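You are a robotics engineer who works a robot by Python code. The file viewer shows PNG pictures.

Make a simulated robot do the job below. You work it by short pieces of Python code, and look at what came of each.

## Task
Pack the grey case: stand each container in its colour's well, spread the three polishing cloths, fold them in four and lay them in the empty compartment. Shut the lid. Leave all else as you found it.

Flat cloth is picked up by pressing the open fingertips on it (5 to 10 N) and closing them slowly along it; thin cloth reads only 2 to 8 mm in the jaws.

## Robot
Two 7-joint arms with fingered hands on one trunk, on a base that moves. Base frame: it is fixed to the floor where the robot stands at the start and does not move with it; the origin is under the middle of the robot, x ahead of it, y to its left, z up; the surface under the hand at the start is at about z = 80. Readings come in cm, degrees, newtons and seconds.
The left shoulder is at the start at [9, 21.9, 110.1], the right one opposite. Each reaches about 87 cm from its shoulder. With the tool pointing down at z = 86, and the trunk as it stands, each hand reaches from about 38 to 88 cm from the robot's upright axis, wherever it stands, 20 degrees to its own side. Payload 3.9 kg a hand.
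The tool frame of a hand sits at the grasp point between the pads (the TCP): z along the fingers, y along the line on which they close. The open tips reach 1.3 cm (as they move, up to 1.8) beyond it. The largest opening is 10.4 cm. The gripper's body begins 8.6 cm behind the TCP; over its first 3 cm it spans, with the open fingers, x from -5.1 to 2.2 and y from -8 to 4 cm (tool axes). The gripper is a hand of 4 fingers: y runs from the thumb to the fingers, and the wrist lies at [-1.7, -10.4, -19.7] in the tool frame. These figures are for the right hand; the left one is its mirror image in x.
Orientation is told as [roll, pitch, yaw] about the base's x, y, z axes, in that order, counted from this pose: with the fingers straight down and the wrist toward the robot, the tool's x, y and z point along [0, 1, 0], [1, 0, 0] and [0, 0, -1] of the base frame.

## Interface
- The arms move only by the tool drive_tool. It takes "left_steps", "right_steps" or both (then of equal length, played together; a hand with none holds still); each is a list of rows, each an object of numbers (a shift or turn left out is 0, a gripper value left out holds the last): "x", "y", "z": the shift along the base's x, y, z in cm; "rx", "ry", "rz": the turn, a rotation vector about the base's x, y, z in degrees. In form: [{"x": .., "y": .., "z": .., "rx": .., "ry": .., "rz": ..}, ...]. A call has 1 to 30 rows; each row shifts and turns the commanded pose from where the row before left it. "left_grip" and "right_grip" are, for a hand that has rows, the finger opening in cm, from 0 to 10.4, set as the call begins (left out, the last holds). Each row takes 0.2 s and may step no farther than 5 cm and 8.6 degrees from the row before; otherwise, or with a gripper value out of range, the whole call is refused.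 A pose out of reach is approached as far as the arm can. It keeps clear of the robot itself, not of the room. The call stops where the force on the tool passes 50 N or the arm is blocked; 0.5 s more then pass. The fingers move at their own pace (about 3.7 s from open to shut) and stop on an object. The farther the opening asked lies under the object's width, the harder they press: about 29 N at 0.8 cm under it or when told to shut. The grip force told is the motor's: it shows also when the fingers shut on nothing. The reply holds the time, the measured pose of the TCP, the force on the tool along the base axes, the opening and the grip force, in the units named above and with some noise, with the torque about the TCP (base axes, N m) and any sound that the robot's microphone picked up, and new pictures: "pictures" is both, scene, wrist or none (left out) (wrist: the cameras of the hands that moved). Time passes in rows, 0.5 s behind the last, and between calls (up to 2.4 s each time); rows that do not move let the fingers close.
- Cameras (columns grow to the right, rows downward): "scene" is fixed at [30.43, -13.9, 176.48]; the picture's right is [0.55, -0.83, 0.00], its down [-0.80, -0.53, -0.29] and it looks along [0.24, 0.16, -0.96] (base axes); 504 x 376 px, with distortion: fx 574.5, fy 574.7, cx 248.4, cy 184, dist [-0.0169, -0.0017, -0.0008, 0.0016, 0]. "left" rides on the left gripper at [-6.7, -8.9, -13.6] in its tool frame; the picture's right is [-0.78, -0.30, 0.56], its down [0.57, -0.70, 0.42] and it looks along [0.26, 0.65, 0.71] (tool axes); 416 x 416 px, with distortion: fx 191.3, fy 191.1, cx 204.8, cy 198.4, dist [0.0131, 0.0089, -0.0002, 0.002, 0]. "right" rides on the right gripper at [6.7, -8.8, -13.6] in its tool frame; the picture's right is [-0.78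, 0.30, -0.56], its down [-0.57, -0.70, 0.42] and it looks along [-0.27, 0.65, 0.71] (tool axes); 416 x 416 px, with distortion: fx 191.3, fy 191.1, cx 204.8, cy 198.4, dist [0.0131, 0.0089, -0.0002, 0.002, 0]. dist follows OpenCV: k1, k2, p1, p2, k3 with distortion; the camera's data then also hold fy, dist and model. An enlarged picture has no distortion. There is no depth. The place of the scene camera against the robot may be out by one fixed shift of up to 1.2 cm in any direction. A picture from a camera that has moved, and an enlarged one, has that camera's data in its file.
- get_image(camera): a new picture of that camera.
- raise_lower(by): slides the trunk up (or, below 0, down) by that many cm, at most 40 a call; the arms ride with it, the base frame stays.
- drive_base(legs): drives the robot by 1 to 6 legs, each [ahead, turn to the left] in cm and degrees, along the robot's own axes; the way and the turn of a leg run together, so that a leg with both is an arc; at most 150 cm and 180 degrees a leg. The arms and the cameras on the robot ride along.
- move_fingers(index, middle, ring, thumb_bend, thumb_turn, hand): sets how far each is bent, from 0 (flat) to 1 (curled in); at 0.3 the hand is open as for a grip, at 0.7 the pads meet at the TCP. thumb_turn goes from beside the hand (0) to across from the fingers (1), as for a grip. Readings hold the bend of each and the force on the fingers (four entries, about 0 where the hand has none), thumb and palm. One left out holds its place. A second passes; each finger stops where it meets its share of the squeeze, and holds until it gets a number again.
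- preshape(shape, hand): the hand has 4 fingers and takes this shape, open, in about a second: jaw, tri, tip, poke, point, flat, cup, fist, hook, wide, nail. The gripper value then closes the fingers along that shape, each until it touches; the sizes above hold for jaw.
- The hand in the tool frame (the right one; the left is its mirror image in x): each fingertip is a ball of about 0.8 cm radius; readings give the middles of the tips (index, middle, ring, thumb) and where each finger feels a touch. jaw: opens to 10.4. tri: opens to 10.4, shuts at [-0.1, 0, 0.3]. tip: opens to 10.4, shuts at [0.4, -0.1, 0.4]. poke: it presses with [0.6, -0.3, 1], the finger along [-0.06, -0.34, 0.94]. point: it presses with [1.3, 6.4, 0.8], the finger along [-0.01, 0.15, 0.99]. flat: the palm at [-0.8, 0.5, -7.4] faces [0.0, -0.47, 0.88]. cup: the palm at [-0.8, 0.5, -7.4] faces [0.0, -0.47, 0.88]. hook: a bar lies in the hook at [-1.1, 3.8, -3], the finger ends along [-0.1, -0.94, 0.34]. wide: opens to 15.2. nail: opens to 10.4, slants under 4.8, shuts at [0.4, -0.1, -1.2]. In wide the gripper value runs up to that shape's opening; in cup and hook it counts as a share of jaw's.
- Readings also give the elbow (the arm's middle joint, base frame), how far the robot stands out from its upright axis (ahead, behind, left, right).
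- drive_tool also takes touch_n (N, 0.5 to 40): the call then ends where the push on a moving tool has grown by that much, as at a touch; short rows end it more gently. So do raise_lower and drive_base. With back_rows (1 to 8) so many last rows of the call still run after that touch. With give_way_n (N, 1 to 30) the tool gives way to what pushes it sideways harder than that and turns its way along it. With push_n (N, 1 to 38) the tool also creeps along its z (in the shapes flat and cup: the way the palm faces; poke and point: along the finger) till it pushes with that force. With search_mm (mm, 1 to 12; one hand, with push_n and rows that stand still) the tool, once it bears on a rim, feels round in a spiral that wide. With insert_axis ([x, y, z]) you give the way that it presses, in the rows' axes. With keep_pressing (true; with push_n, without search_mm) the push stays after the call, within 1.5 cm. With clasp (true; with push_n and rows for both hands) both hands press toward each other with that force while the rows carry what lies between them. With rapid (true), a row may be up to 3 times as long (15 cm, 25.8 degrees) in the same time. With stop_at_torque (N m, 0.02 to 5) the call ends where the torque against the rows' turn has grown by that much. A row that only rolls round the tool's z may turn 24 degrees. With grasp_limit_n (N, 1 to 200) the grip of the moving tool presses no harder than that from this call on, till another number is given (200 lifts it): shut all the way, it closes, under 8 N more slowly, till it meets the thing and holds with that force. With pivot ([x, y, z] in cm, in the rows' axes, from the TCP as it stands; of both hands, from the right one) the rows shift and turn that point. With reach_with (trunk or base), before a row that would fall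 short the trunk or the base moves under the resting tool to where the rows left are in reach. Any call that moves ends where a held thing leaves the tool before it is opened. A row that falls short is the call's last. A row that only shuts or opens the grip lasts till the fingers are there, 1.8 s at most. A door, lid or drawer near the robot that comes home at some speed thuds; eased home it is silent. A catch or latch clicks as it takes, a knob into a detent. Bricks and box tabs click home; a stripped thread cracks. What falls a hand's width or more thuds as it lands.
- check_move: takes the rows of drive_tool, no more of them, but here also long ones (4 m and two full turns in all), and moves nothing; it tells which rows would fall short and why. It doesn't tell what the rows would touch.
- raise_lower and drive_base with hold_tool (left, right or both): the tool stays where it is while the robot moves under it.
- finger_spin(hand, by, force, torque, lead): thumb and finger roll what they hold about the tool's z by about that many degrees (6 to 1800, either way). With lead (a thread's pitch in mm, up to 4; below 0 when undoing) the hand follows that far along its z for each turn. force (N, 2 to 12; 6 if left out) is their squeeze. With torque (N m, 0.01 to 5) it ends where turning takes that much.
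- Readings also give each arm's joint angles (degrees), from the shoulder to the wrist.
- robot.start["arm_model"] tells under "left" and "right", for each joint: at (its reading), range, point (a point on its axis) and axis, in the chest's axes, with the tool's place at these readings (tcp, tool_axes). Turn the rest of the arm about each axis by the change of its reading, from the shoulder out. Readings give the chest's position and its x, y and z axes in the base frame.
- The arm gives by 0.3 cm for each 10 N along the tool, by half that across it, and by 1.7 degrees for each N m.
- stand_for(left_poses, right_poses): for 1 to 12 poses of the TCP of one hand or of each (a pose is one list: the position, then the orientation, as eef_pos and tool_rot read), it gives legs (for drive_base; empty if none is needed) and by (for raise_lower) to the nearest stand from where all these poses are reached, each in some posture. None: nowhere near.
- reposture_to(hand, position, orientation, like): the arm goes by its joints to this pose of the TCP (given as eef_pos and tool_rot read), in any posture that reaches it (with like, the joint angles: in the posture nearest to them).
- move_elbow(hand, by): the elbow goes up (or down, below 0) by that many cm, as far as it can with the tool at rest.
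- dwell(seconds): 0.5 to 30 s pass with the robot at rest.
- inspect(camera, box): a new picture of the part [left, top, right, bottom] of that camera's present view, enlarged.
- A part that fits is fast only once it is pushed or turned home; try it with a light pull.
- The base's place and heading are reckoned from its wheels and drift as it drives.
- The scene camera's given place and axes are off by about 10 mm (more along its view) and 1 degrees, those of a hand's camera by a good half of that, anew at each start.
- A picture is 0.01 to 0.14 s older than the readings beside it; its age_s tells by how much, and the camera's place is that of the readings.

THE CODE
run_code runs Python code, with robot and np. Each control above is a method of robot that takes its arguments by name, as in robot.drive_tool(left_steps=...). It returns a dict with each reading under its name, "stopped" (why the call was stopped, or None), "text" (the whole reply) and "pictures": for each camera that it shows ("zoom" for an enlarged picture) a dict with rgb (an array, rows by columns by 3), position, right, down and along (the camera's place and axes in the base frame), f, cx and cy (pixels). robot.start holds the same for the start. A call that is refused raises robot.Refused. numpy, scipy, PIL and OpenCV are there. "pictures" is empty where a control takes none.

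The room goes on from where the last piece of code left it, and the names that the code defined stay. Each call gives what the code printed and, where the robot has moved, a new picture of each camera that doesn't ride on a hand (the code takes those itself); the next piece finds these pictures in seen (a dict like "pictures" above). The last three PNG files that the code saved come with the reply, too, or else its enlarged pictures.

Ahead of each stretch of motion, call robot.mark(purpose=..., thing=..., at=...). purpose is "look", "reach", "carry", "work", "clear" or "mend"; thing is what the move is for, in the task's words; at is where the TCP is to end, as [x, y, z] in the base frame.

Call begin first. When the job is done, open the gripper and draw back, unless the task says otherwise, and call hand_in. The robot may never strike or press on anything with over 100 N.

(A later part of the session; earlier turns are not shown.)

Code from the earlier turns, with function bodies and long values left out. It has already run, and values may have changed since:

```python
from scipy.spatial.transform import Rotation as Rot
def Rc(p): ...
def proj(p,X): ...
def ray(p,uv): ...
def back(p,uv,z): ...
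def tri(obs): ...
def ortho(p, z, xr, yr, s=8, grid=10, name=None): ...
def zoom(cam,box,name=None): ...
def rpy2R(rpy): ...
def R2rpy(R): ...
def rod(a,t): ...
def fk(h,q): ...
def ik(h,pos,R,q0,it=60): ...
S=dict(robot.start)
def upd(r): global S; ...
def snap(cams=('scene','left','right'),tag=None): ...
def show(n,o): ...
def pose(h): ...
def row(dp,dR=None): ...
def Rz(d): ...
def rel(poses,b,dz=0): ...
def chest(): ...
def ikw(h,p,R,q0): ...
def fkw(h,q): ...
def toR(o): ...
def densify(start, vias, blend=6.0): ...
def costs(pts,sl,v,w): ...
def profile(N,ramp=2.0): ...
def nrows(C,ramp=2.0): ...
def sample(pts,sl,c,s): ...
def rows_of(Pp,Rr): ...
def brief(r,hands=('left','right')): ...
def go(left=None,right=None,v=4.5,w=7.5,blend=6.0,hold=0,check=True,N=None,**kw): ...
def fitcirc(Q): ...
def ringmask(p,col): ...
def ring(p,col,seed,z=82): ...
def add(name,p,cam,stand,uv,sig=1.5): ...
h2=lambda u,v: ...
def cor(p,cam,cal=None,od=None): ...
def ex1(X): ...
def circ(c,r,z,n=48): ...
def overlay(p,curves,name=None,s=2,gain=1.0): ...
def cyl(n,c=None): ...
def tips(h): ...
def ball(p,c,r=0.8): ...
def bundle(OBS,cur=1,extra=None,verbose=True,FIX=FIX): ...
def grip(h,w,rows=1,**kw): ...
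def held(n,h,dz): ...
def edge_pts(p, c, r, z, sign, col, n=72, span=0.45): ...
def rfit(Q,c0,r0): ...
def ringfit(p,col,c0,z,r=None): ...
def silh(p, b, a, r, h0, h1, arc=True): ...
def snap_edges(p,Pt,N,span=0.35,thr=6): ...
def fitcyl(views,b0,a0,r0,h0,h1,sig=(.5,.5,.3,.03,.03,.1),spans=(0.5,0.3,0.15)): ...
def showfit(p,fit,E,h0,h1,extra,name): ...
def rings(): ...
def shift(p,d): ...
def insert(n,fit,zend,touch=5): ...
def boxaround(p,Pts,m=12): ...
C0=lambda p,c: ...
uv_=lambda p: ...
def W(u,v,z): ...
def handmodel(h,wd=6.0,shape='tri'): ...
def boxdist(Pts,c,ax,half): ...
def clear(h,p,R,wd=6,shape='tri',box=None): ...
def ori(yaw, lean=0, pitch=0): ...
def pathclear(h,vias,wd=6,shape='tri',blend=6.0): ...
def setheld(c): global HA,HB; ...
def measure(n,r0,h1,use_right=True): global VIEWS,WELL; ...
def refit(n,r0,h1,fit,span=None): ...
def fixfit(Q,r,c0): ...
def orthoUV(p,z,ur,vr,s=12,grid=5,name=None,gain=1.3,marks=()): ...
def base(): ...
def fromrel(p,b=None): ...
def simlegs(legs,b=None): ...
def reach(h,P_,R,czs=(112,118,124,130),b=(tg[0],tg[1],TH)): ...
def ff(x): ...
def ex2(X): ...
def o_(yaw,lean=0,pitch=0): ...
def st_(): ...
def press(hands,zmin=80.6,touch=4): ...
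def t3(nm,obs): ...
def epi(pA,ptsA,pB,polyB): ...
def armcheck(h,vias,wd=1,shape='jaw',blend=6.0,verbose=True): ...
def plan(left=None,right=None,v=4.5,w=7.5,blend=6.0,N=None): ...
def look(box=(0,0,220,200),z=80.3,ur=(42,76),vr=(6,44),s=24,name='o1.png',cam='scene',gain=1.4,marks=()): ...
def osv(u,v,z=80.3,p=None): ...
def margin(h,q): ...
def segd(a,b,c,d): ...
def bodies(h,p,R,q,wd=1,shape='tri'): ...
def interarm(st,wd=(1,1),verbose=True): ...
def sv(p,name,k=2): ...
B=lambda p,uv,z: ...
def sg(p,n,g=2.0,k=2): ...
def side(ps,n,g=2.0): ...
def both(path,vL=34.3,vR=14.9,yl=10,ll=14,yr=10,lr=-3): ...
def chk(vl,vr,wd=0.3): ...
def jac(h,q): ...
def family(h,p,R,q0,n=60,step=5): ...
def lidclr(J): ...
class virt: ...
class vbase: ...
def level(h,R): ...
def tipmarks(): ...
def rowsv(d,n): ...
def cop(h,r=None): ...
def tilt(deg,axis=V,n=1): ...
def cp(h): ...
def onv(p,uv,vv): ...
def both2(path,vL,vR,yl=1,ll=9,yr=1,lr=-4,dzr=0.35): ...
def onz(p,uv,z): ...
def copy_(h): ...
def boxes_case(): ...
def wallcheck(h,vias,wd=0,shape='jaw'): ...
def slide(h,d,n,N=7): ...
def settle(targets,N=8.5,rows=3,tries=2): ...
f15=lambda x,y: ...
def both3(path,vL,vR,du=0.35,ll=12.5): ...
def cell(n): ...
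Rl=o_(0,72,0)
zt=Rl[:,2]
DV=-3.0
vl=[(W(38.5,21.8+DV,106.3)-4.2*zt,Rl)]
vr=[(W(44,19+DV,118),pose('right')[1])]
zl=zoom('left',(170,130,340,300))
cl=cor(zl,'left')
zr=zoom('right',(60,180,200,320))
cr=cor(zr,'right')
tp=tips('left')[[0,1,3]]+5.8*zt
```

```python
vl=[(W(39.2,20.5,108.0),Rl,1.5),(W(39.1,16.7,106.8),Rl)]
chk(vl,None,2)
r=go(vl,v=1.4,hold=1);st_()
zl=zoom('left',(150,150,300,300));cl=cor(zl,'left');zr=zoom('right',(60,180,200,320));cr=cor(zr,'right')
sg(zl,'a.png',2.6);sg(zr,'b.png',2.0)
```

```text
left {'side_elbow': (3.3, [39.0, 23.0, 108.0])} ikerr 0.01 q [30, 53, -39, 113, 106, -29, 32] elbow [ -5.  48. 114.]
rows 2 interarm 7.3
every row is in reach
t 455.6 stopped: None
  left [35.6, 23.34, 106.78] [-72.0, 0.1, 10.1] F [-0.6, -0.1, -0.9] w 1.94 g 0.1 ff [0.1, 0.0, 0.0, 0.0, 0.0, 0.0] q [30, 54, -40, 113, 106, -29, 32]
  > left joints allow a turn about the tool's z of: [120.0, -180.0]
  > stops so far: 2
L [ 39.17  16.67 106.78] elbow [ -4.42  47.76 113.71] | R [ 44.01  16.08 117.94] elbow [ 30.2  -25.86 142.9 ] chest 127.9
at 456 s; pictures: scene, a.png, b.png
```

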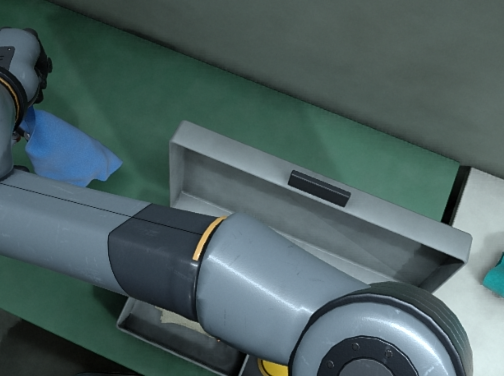

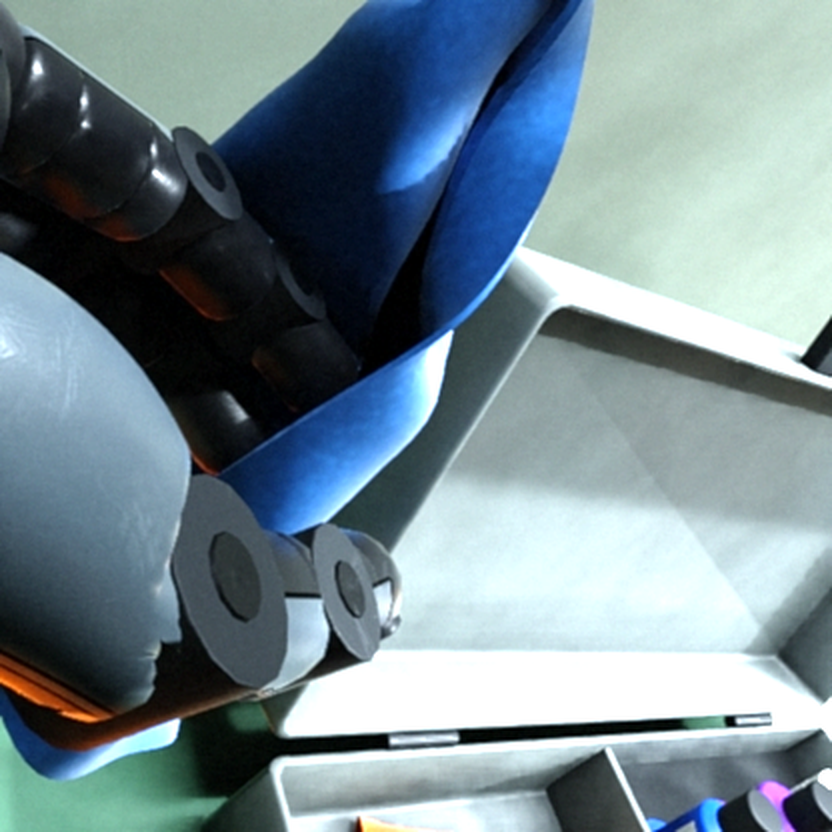

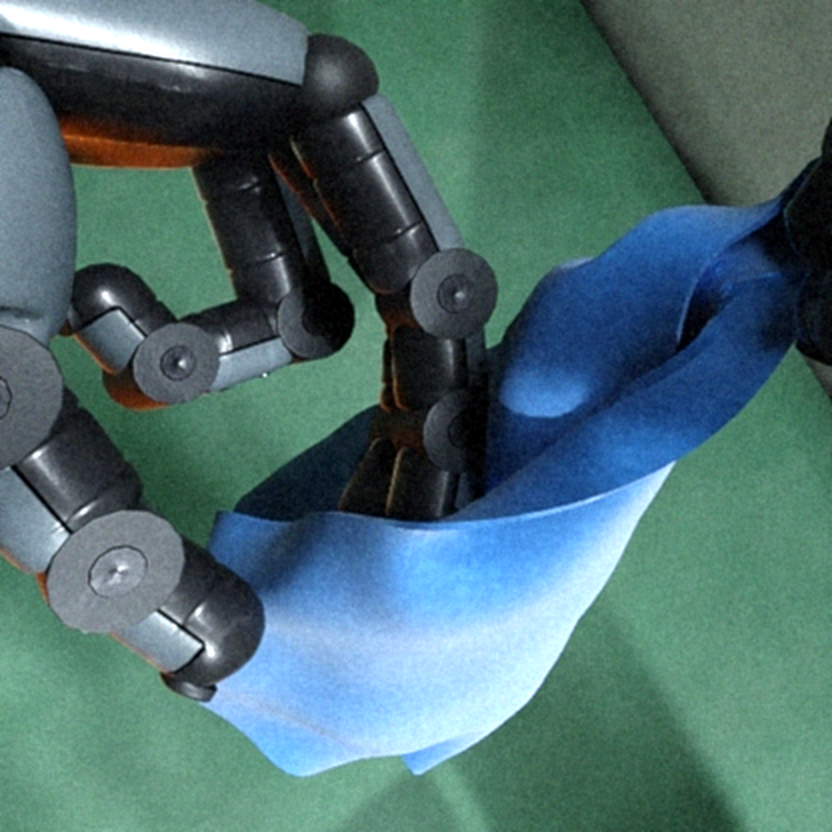

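```python
vl=[(W(39.4,17.2,101.4),Rl)]
r=go(vl,v=1.3,hold=1);st_()
zl=zoom('left',(150,150,300,300));cl=cor(zl,'left');zr=zoom('right',(60,200,180,320));cr=cor(zr,'right')
sg(zl,'a.png',2.8);sg(zr,'b.png',2.0)
```

```text
t 459.4 stopped: None
  left [35.7, 23.87, 101.39] [-72.0, 0.1, 10.2] F [-0.5, -0.4, -1.2] w 1.94 g 0.0 ff [0.0, 0.0, 0.0, 0.0, 0.1, 0.1] q [26, 48, -39, 106, 109, -32, 21]
  > left joints allow a turn about the tool's z of: [110.0, -170.0]
  > stops so far: 2
L [ 39.36  17.17 101.39] elbow [ -4.68  45.74 110.72] | R [ 44.02  16.08 117.96] elbow [ 30.2  -25.86 142.9 ] chest 127.9
at 460 s; pictures: scene, a.png, b.png
```

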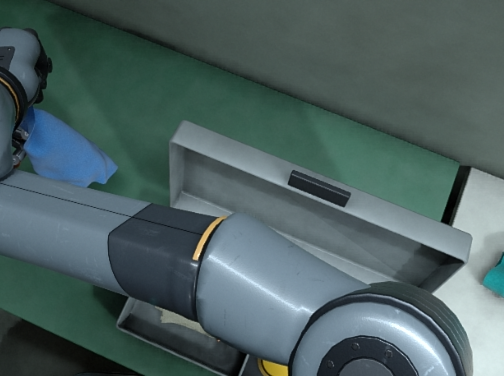

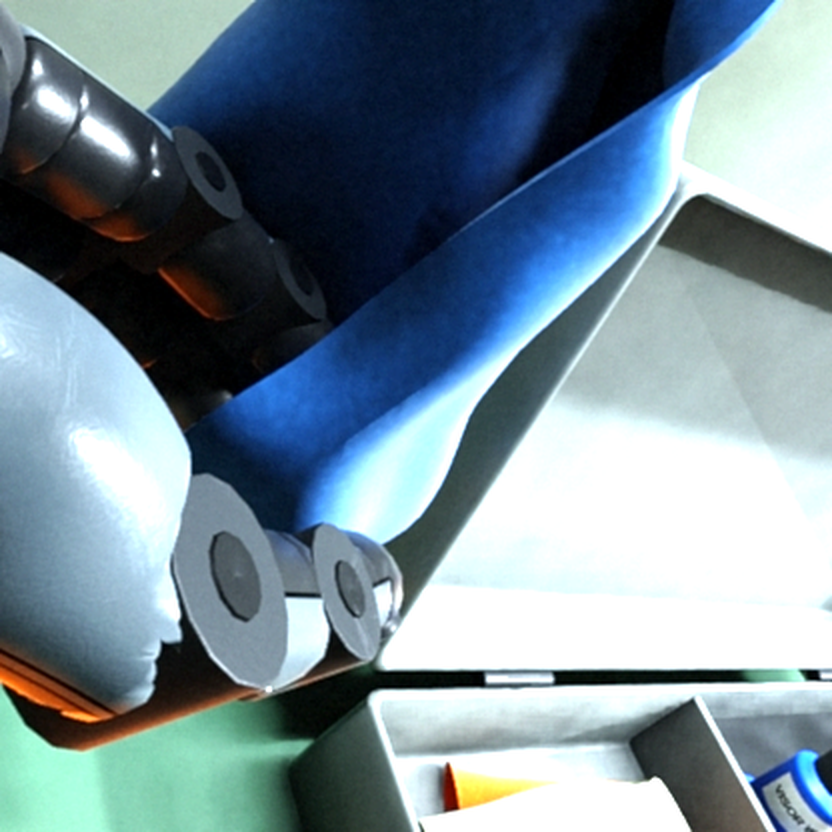

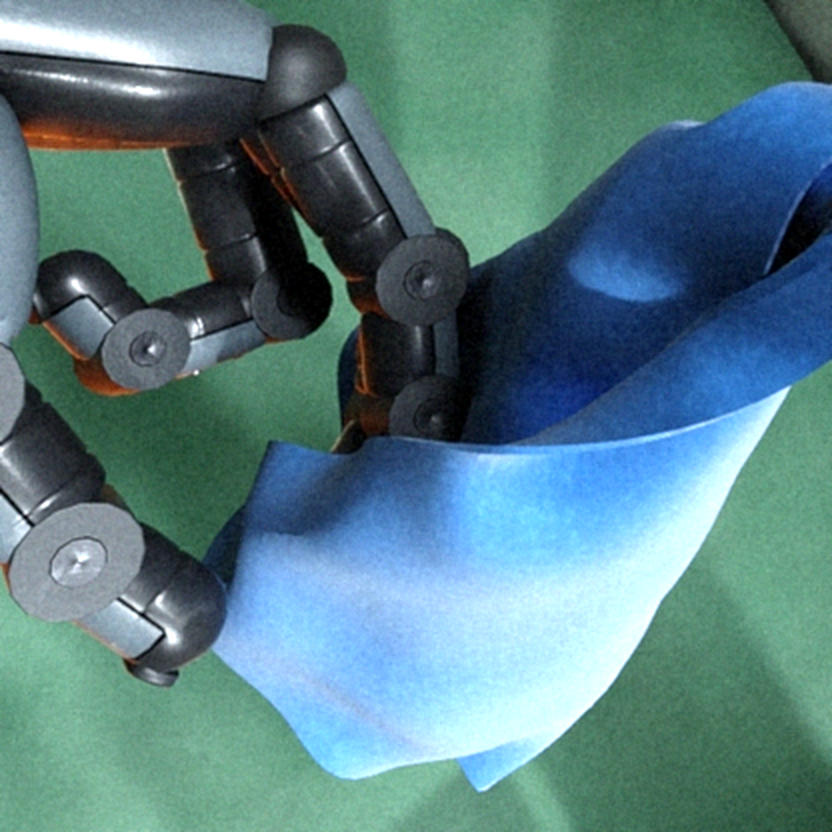

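```python
p,R=pose('left');d=ray(cr,h2(272,440))[0];o=cr['position']
for t in (28,30,32,34): print(t,(R.T@(o+t*d-p)).round(1))
r=grip('left',0,rows=2);print(S['left_fingertips'])
zl=zoom('left',(150,150,300,300));zr=zoom('right',(60,200,180,320));cr=cor(zr,'right')
sg(zl,'a.png',2.8);sg(zr,'b.png',2.0)
```

```text
28 [-1.1  0.4 -2.7]
30 [ 0.8  0.9 -2.3]
32 [ 2.7  1.4 -1.9]
34 [ 4.6  2.  -1.5]
t 462.6 stopped: None
  left [35.69, 23.89, 101.39] [-72.0, 0.1, 10.2] F [-0.6, -0.6, -1.1] w 0.0 g 29.4 ff [0.1, 0.1, 0.0, 0.1, 0.0, 0.0] q [26, 48, -39, 106, 109, -32, 21]
  > left joints allow a turn about the tool's z of: [110.0, -170.0]
  > stops so far: 2
[[-0.74, 0.39, 0.38], [1.21, 0.13, 0.4], [2.99, -0.69, -6.09], [0.05, -0.81, 0.36]]
at 463 s; pictures: scene, a.png, b.png
```

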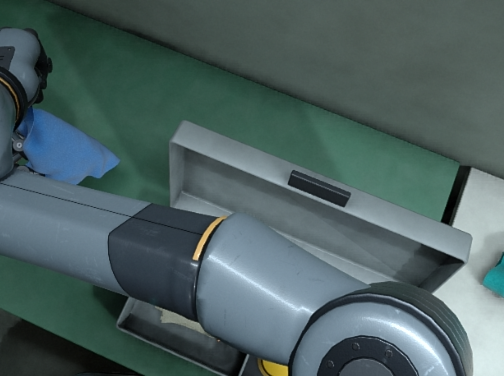

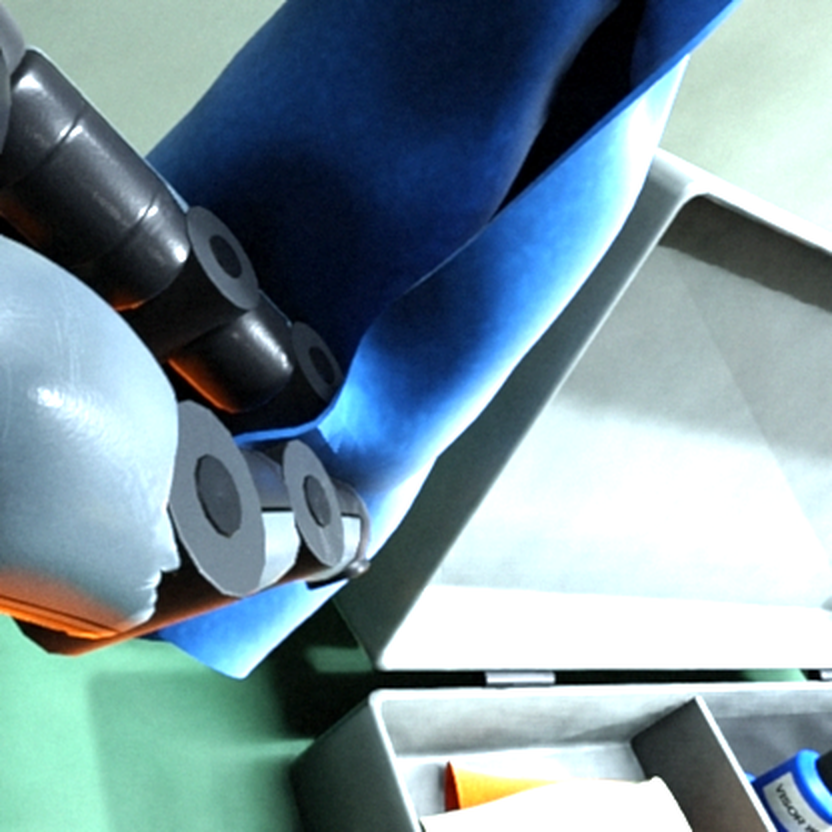

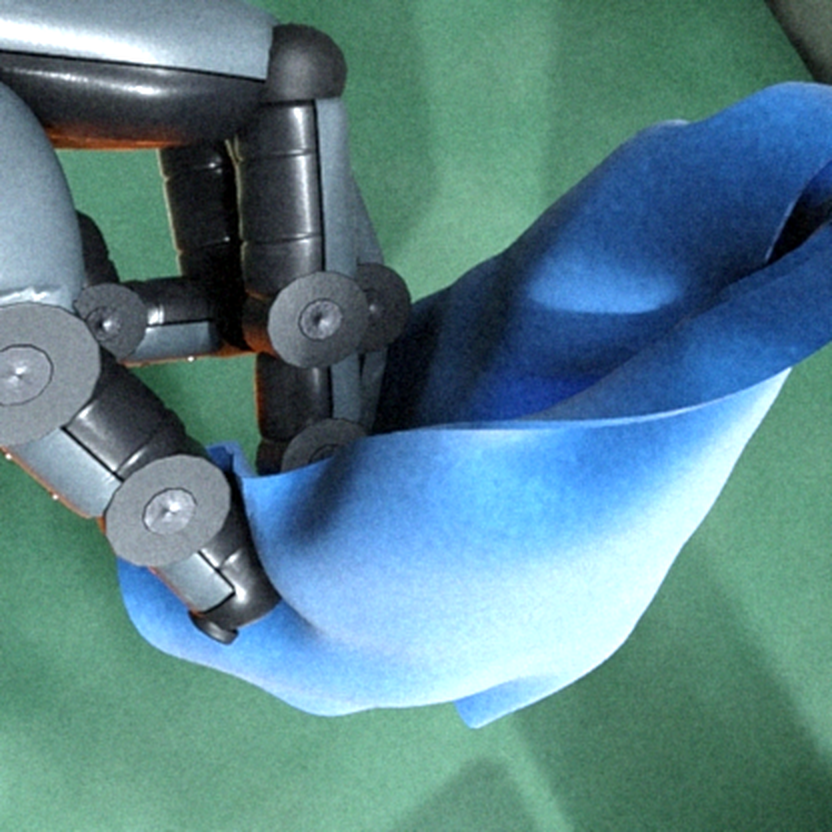

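```python
def tgap(st):
    pl=pose('left')[0].copy();pr=pose('right')[0].copy();ds=[]
    for a_,b_ in zip(st['left_steps'],st['right_steps']):
        pl+=[a_[k] for k in 'xyz'];pr+=[b_[k] for k in 'xyz'];ds.append(round(float(np.linalg.norm(pl-pr)),1))
    return ds
for RRf,RLf in ((o_(-55,-15,-10),o_(0,25,15)),(o_(-45,-20,0),o_(0,30,15)),(o_(-60,-20,-15),o_(0,30,15)),(o_(-45,-30,0),o_(0,25,15))):
    RRm=Rot.from_matrix([pose('right')[1],RRf]).mean().as_matrix();RLm=Rot.from_matrix([pose('left')[1],RLf]).mean().as_matrix()
    vl=[(W(45,26.5,104),RLm,4),(W(50,30,110),RLf)];vr=[(W(47,13.5,116),RRm,4),(W(50,11.5,110),RRf)]
    chk(vl,vr);print(tgap(plan(vl,vr)))
    vl2=vl+[(W(50,30,103),RLf,2),(W(27,30,83),RLf)];vr2=vr+[(W(50,11.5,103),RRf,2),(W(27,11.5,83),RRf)]
    chk(vl2,vr2);print()
```

```text
left {'side_elbow': (2.5, [48.0, 29.0, 108.0])} ikerr 0.03 q [50, 57, -49, 102, 68, -38, 38] elbow [  1.  49. 121.]
right {'lid_hand': (7.9, [50.0, 12.0, 110.0])} ikerr 0.01 q [102, 52, -98, 109, 78, -87, 157] elbow [ 33. -20. 139.]
rows 15 interarm 9.7
every row is in reach
[16.9, 16.4, 16.5, 16.5, 16.6, 16.6, 16.6, 16.7, 16.7, 16.7, 16.8, 16.9, 17.4, 18.1, 18.5]
left {'side_elbow': (2.5, [48.0, 28.0, 107.0]), 'table': (3.5, [29.0, 30.0, 85.0])} ikerr 0.03 q [2, 61, -46, 113, 31, -12, 42] elbow [-17.  47. 112.]
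right {'lid_hand': (3.8, [49.0, 12.0, 102.0]), 'case': (4.8, [29.0, 12.0, 85.0]), 'table': (3.3, [29.0, 12.0, 85.0])} ikerr 0.02 q [37, 28, -82, 113, 19, -110, 169] elbow [ 25. -21. 107.]
rows 24 interarm 9.7
every row is in reach

left {'side_elbow': (2.6, [49.0, 29.0, 108.0])} ikerr 0.03 q [49, 56, -46, 101, 76, -36, 33] elbow [  1.  49. 120.]
right {} ikerr 0.01 q [100, 53, -100, 115, 63, -88, 156] elbow [ 33. -21. 138.]
rows 14 interarm 9.2
every row is in reach
[16.9, 16.4, 16.5, 16.5, 16.6, 16.6, 16.6, 16.7, 16.7, 16.8, 16.9, 17.4, 18.1, 18.5]
left {'side_elbow': (2.5, [41.0, 30.0, 95.0]), 'table': (3.5, [29.0, 30.0, 85.0])} ikerr 0.03 q [6, 64, -49, 113, 49, -8, 31] elbow [-16.  48. 113.]
right {'lid_hand': (4.3, [49.0, 12.0, 102.0]), 'case': (5.2, [29.0, 12.0, 85.0]), 'table': (3.3, [29.0, 12.0, 85.0])} ikerr 0.02 q [42, 28, -93, 112, 12, -111, 169] elbow [ 26. -20. 109.]
rows 22 interarm 9.1
every row is in reach

left {'side_elbow': (2.6, [49.0, 29.0, 108.0])} ikerr 0.03 q [49, 56, -46, 101, 76, -36, 33] elbow [  1.  49. 120.]
right {'lid_hand': (7.3, [50.0, 12.0, 110.0])} ikerr 0.01 q [100, 54, -97, 112, 77, -84, 165] elbow [ 33. -22. 139.]
rows 16 interarm 12.0
every row is in reach
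[16.9, 16.4, 16.5, 16.5, 16.6, 16.6, 16.6, 16.6, 16.7, 16.7, 16.7, 16.8, 17.0, 17.5, 18.2, 18.5]
left {'side_elbow': (2.5, [41.0, 30.0, 95.0]), 'table': (3.5, [29.0, 30.0, 85.0])} ikerr 0.03 q [6, 64, -49, 113, 49, -8, 31] elbow [-16.  48. 113.]
right {'lid_hand': (3.1, [49.0, 12.0, 102.0]), 'case': (4.2, [29.0, 12.0, 85.0]), 'table': (3.1, [29.0, 12.0, 85.0])} ikerr 0.03 q [26, 27, -75, 113, 9, -109, 169] elbow [ 21. -23. 104.]
rows 24 interarm 12.0
every row is in reach

left {'side_elbow': (2.5, [48.0, 29.0, 108.0])} ikerr 0.03 q [50, 57, -49, 102, 68, -38, 38] elbow [  1.  49. 121.]
right {} ikerr 0.01 q [96, 56, -100, 121, 51, -87, 165] elbow [ 33. -23. 137.]
rows 14 interarm 8.7
every row is in reach
[16.9, 16.4, 16.5, 16.5, 16.6, 16.6, 16.6, 16.7, 16.7, 16.8, 16.9, 17.4, 18.1, 18.5]
left {'side_elbow': (2.5, [48.0, 28.0, 107.0]), 'table': (3.5, [29.0, 30.0, 85.0])} ikerr 0.03 q [2, 61, -46, 113, 31, -12, 42] elbow [-17.  47. 112.]
right {'lid_hand': (3.6, [49.0, 12.0, 102.0]), 'case': (4.7, [29.0, 12.0, 85.0]), 'table': (3.2, [29.0, 12.0, 85.0])} ikerr 0.01 q [34, 29, -92, 111, -5, -108, 169] elbow [ 23. -22. 106.]
rows 23 interarm 8.7
every row is in reach
at 463 s; pictures: scene
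```

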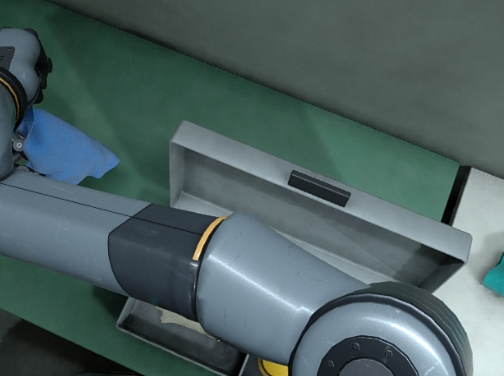

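```python
RRf,RLf=o_(-48,-12,-3),o_(0,28,15)
RRm=Rot.from_matrix([pose('right')[1],RRf]).mean().as_matrix();RLm=Rot.from_matrix([pose('left')[1],RLf]).mean().as_matrix()
vl=[(W(45,26.5,104),RLm,4),(W(51,30,110),RLf)];vr=[(W(47.5,13.5,116),RRm,4),(W(51,11.6,110),RRf)]
chk(vl,vr)
robot.mark(purpose='mend',thing='blue cloth',at=W(51,20.8,110).round(1).tolist())
r=go(vl,vr,v=2.5,w=6.5,hold=3);st_()
P=snap();sg(P['left'],'a.png',1.9);sg(P['right'],'b.png',1.9)
zs=zoom('scene',(0,0,190,170));sg(zs,'c.png',1.5)
```

```text
left {'side_elbow': (2.8, [47.0, 28.0, 106.0])} ikerr 0.03 q [51, 55, -48, 99, 73, -37, 34] elbow [  2.  48. 120.]
right {} ikerr 0.01 q [103, 49, -100, 106, 75, -89, 149] elbow [ 33. -19. 139.]
rows 14 interarm 8.8
every row is in reach
t 466.7 stopped: None
  left [45.03, 38.16, 109.96] [-28.0, -14.9, 9.8] F [1.7, -9.5, -1.5] w 0.0 g 28.7 ff [0.0, 0.1, 0.1, 0.0, 0.1, 0.0] q [52, 55, -48, 99, 72, -38, 34]
  right [48.06, 20.72, 110.08] [12.4, 3.1, -37.6] F [-2.5, 8.9, 0.9] w 0.0 g 29.1 ff [0.0, 0.0, 0.0, 0.0, 0.1, 0.1] q [103, 48, -100, 106, 75, -89, 150]
  > left joints allow a turn about the tool's z of: [80.0, -150.0]
  > right joints allow a turn about the tool's z of: [40.0, -360.0]
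  > stops so far: 2
L [ 51.08  29.58 109.96] elbow [  2.5   48.33 120.5 ] | R [ 50.97  11.88 110.08] elbow [ 33.09 -18.25 139.  ] chest 127.9
at 468 s; pictures: scene, a.png, b.png, c.png
```

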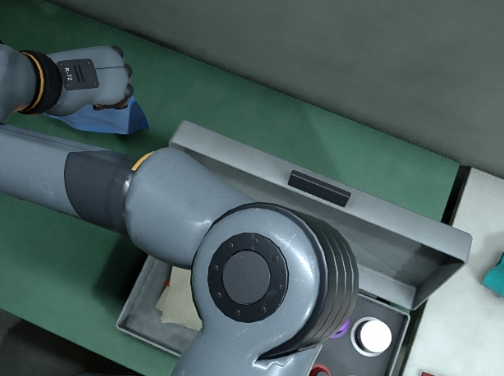

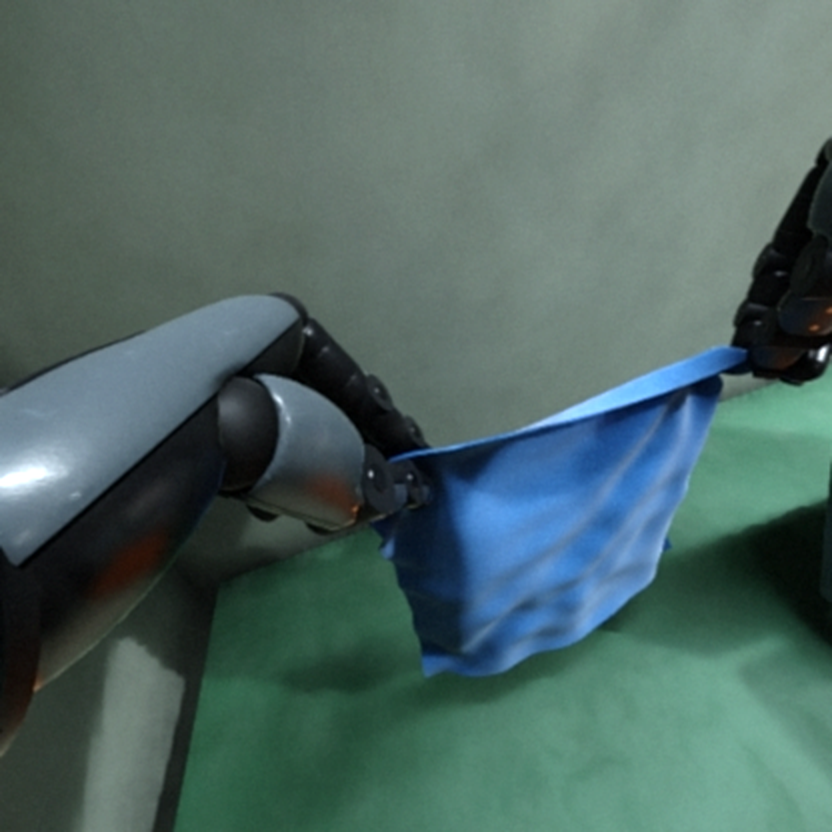

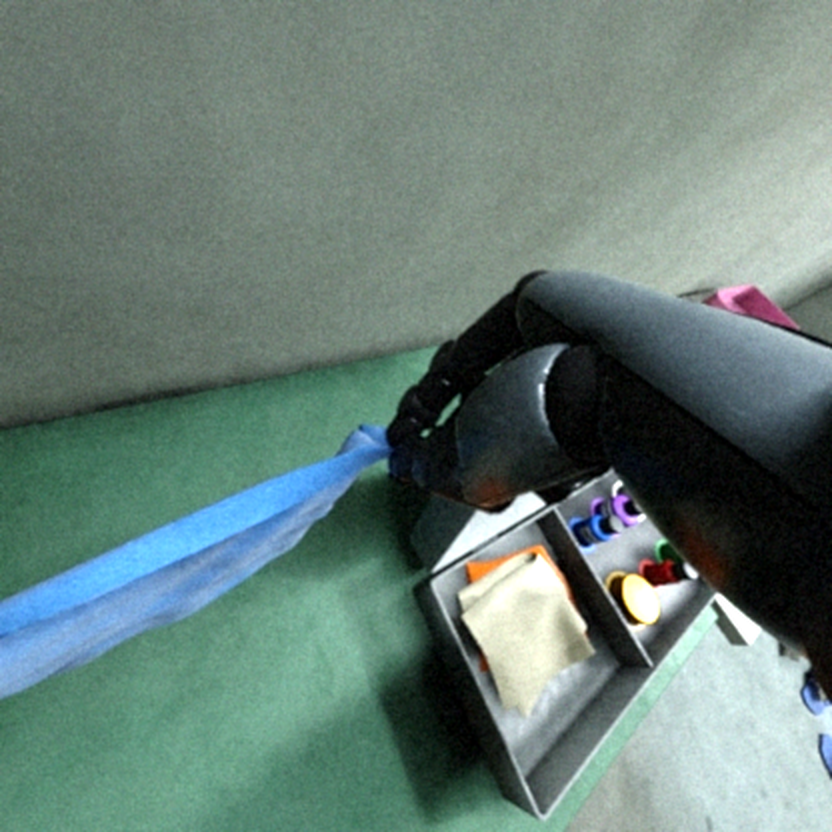

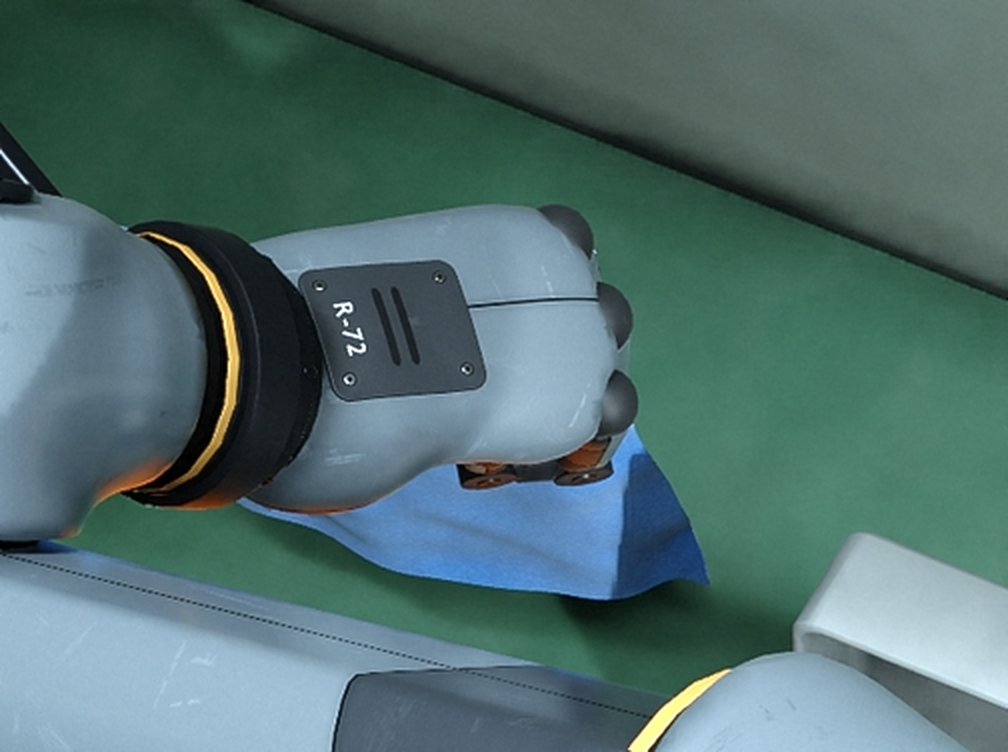

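```python
VL,VR=29.4,12.5
RLe,RRe=o_(0,24,22),o_(-45,-8,0)
vl=[(W(52.5,VL,107),RLf,1.5),(W(52,VL,102.3),RLf,2),(W(41,VL,93),o_(0,26,18),5),(W(30.5,VL,85.5),RLe)]
vr=[(W(52.5,VR,107),RRf,1.5),(W(52,VR,102.3),RRf,2),(W(41,VR,93),o_(-46,-10,-1),5),(W(30.5,VR,85.5),RRe)]
chk(vl,vr)
robot.mark(purpose='mend',thing='blue cloth',at=W(28,21,82.7).round(1).tolist())
r=go(vl,vr,v=2.2,w=5);st_()
P=snap();sg(P['left'],'a.png',1.7);sg(P['right'],'b.png',1.7)
look(box=(0,80,210,330),ur=(20,56),vr=(4,40),s=24,gain=1.4)
```

```text
left {'side_elbow': (3.2, [51.0, 30.0, 110.0]), 'table': (4.5, [31.0, 29.0, 86.0])} ikerr 0.03 q [-1, 54, -42, 112, 28, -10, 36] elbow [-18.  45. 109.]
right {'lid_hand': (4.8, [49.0, 12.0, 100.0]), 'case': (6.9, [31.0, 12.0, 86.0]), 'table': (4.6, [31.0, 12.0, 86.0])} ikerr 0.03 q [59, 27, -95, 109, 39, -108, 169] elbow [ 31. -16. 115.]
rows 10 interarm 6.7
every row is in reach
t 472.4 stopped: None
  left [24.78, 34.64, 85.56] [-24.3, -22.3, 10.5] F [0.6, -3.6, -1.1] w 0.0 g 29.1 ff [0.0, 0.0, 0.1, 0.0, 0.1, 0.0] q [-3, 54, -41, 112, 28, -9, 35]
  right [27.83, 17.48, 85.44] [8.0, -0.1, -35.2] F [-1.2, 3.4, 0.2] w 0.0 g 28.9 ff [0.0, 0.0, 0.0, 0.1, 0.1, 0.1] q [62, 26, -99, 110, 42, -107, 173]
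  > left joints allow a turn about the tool's z of: [300.0, -70.0]
  > right joints allow a turn about the tool's z of: [10.0, -360.0]
  > stops so far: 2
L [30.52 29.7  85.56] elbow [-18.32  44.33 109.31] | R [30.49 12.28 85.44] elbow [ 31.19 -14.65 116.11] chest 127.9
at 472 s; pictures: scene, a.png, b.png, o1.png
```

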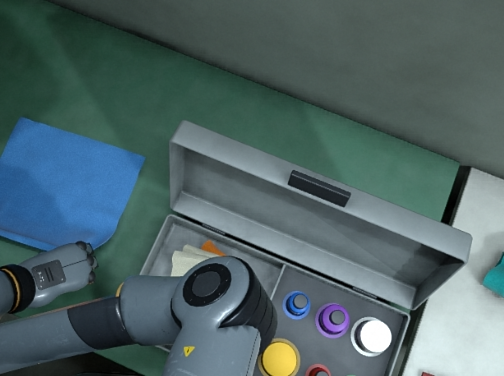

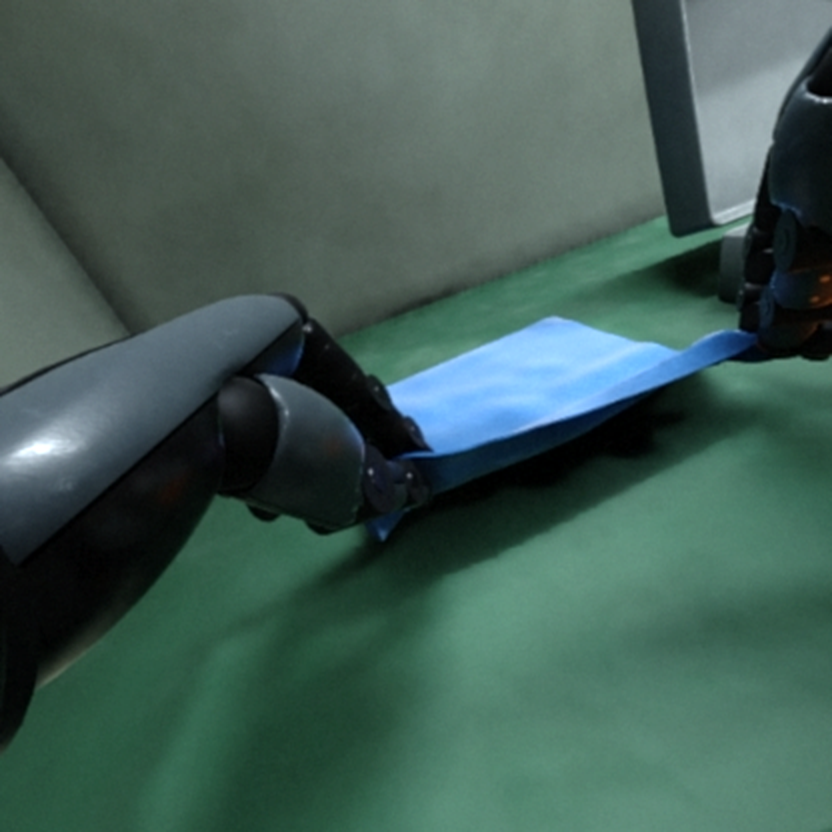

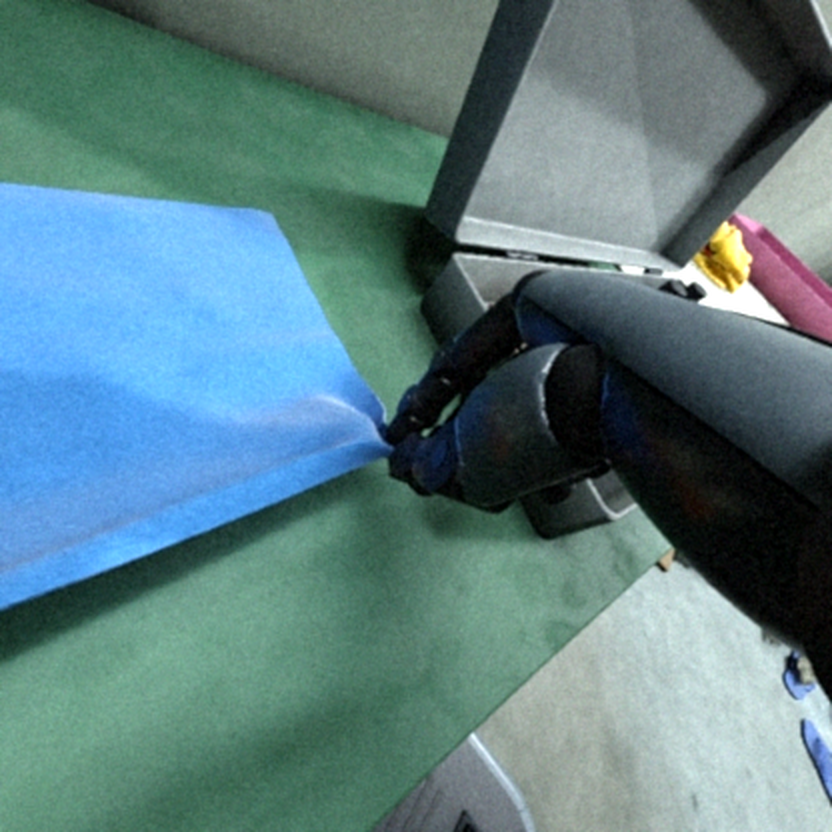

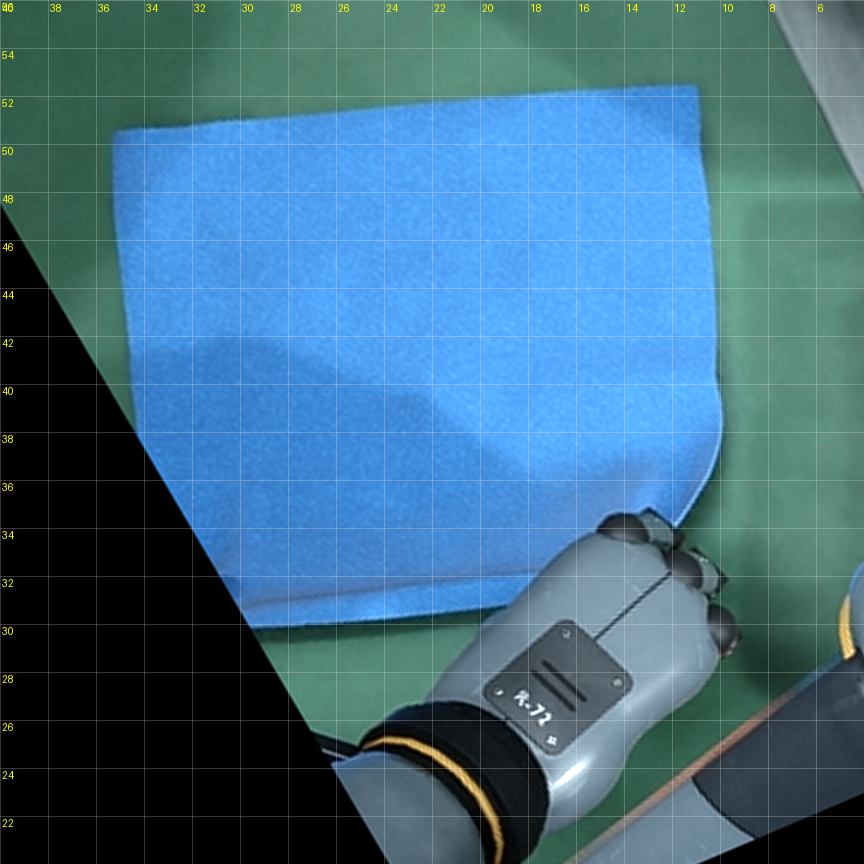

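```python
vl=[(W(28.2,29.6,82.7),o_(3,24,24))];vr=[(W(29.2,12.7,83.8),o_(-45,-6,0),1),(W(28.9,13.3,82.4),o_(-45,-3,0))]
chk(vl,vr)
r=go(vl,vr,N=4,hold=1);st_()
zl=zoom('left',(160,130,416,330));zr=zoom('right',(110,140,270,300));sg(zl,'a.png',1.9);sg(zr,'b.png',1.9)
look(box=(0,150,180,330),ur=(22,42),vr=(4,36),s=28,gain=1.4)
```

```text
left {'side_elbow': (7.1, [31.0, 30.0, 86.0]), 'table': (1.3, [28.0, 30.0, 83.0])} ikerr 0.01 q [-10, 48, -38, 110, 23, -6, 32] elbow [-21.  41. 107.]
right {'case': (6.6, [30.0, 12.0, 85.0]), 'table': (1.1, [29.0, 13.0, 82.0])} ikerr 0.0 q [56, 21, -96, 102, 40, -108, 166] elbow [ 29. -13. 113.]
rows 2 interarm 5.5
every row is in reach
t 473.7 stopped: None
  left [22.36, 34.24, 82.71] [-23.5, -23.8, 12.9] F [-0.2, -0.3, -0.2] w 0.0 g 29.2 ff [0.1, 0.0, 0.0, 0.1, 0.0, 0.0] q [-10, 48, -38, 110, 23, -6, 32]
  right [26.1, 18.11, 82.4] [2.8, -0.2, -34.6] F [-0.1, -0.1, -0.2] w 0.0 g 28.9 ff [0.1, 0.1, 0.0, 0.0, 0.1, 0.0] q [60, 21, -99, 102, 45, -106, 169]
  > left joints allow a turn about the tool's z of: [290.0, -60.0]
  > right joints allow a turn about the tool's z of: [10.0, -360.0]
  > stops so far: 2
L [28.07 29.74 82.71] elbow [-21.22  41.31 107.39] | R [28.89 13.2  82.4 ] elbow [ 29.85 -12.49 114.42] chest 127.9
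at 474 s; pictures: scene, a.png, b.png, o1.png
```

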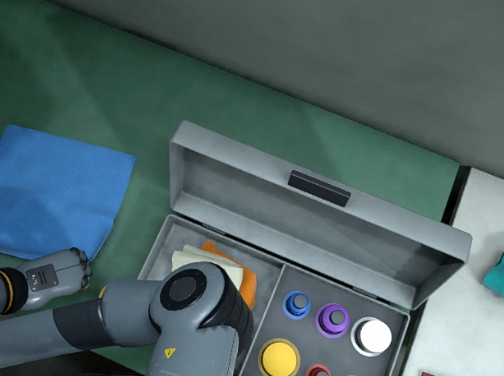

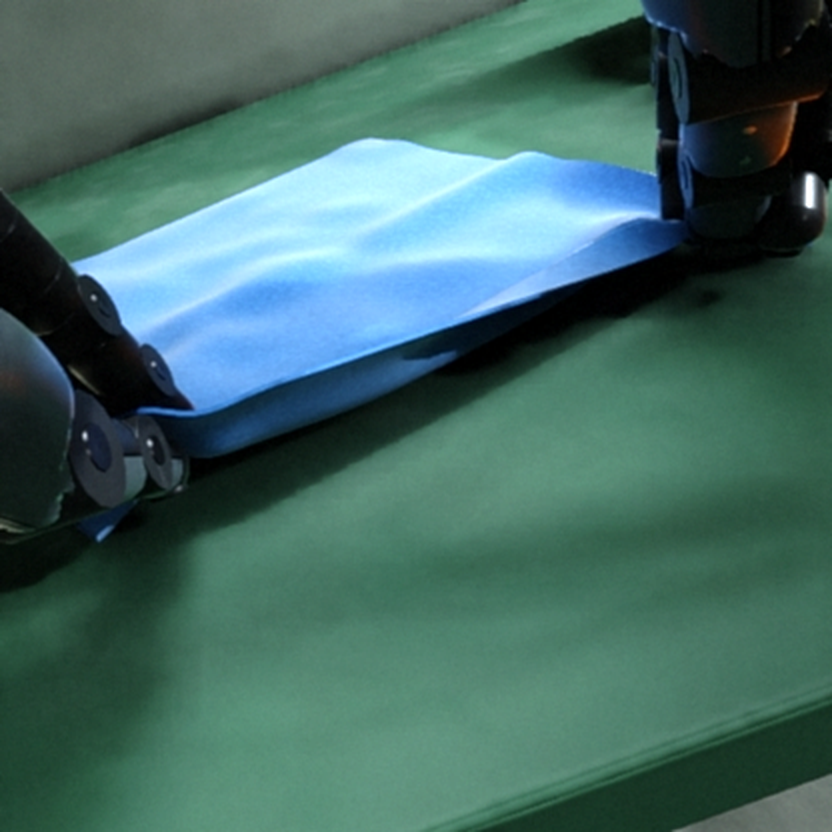

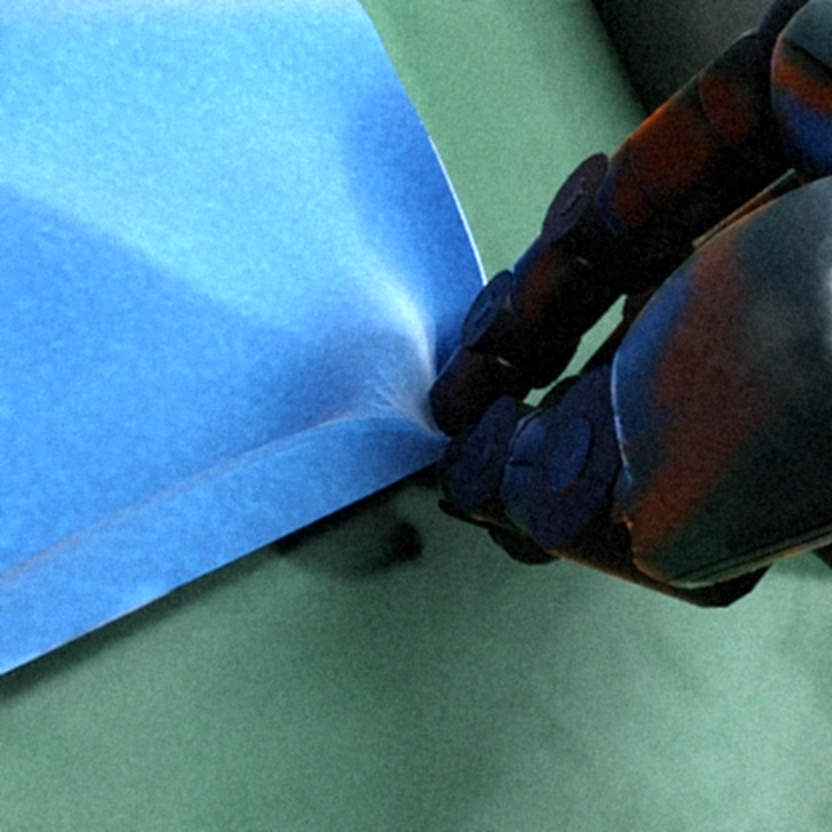

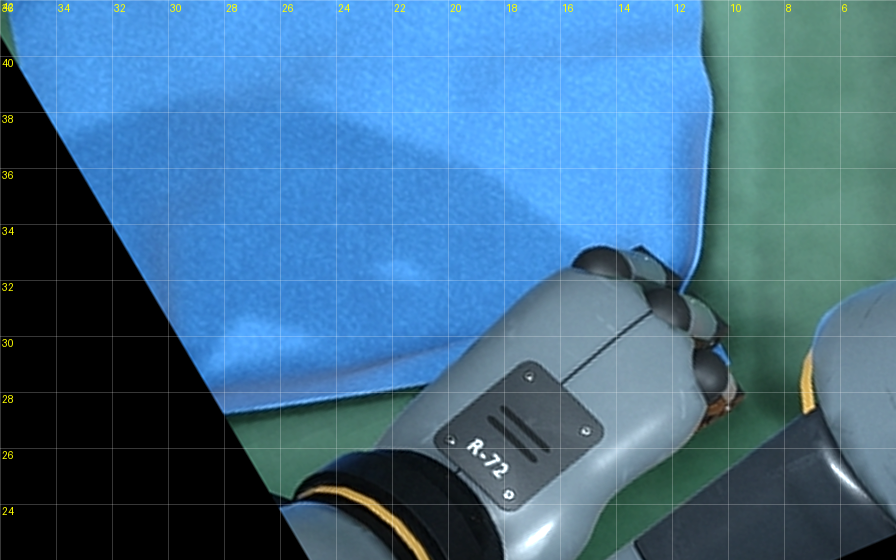

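```python
robot.mark(purpose='clear',thing='blue cloth',at=W(27,21,86).round(1).tolist())
vl=[(W(27,29.9,83.6),o_(3,24,24),1),(W(26.6,30,86),o_(3,22,20))];vr=[(W(28.4,12.4,83.2),o_(-44,-3,0),1),(W(28.4,12.2,86),o_(-38,-2,0))]
chk(vl,vr,3.5)
r=go(vl,vr,N=8,left_grip=3.6,right_grip=3.6);st_()
P=snap();pl=cor(P['left'],'left');pr=cor(P['right'],'right');sg(P['left'],'a.png',1.7);sg(P['right'],'b.png',1.7)
look(box=(0,80,210,330),ur=(20,56),vr=(4,40),s=24,gain=1.4)
```

```text
left {'table': (0.5, [28.0, 30.0, 83.0])} ikerr 0.0 q [-14, 52, -34, 118, 22, -14, 35] elbow [-23.  42. 109.]
right {'case': (6.6, [28.0, 12.0, 84.0]), 'table': (1.1, [29.0, 13.0, 82.0])} ikerr 0.01 q [62, 26, -98, 112, 43, -108, 165] elbow [ 31. -14. 116.]
rows 2 interarm 5.5
every row is in reach
t 475.7 stopped: None
  left [20.89, 34.24, 86.03] [-22.3, -20.4, 13.2] F [-0.6, -0.2, -0.5] w 3.76 g 0.1 ff [0.0, 0.0, 0.1, 0.1, 0.1, 0.0] q [-14, 52, -34, 118, 22, -14, 35]
  right [25.84, 17.07, 86.01] [2.2, 0.1, -27.9] F [0.3, -0.4, -0.2] w 3.61 g 0.0 ff [0.1, 0.1, 0.0, 0.0, 0.1, 0.0] q [63, 26, -99, 112, 45, -107, 166]
  > left joints allow a turn about the tool's z of: [300.0, -70.0]
  > right joints allow a turn about the tool's z of: [10.0, -360.0]
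  > stops so far: 2
L [26.62 30.   86.03] elbow [-22.9   42.14 109.21] | R [28.45 12.22 86.01] elbow [ 31.4  -14.08 116.71] chest 128.1
at 476 s; pictures: scene, a.png, b.png, o1.png
```

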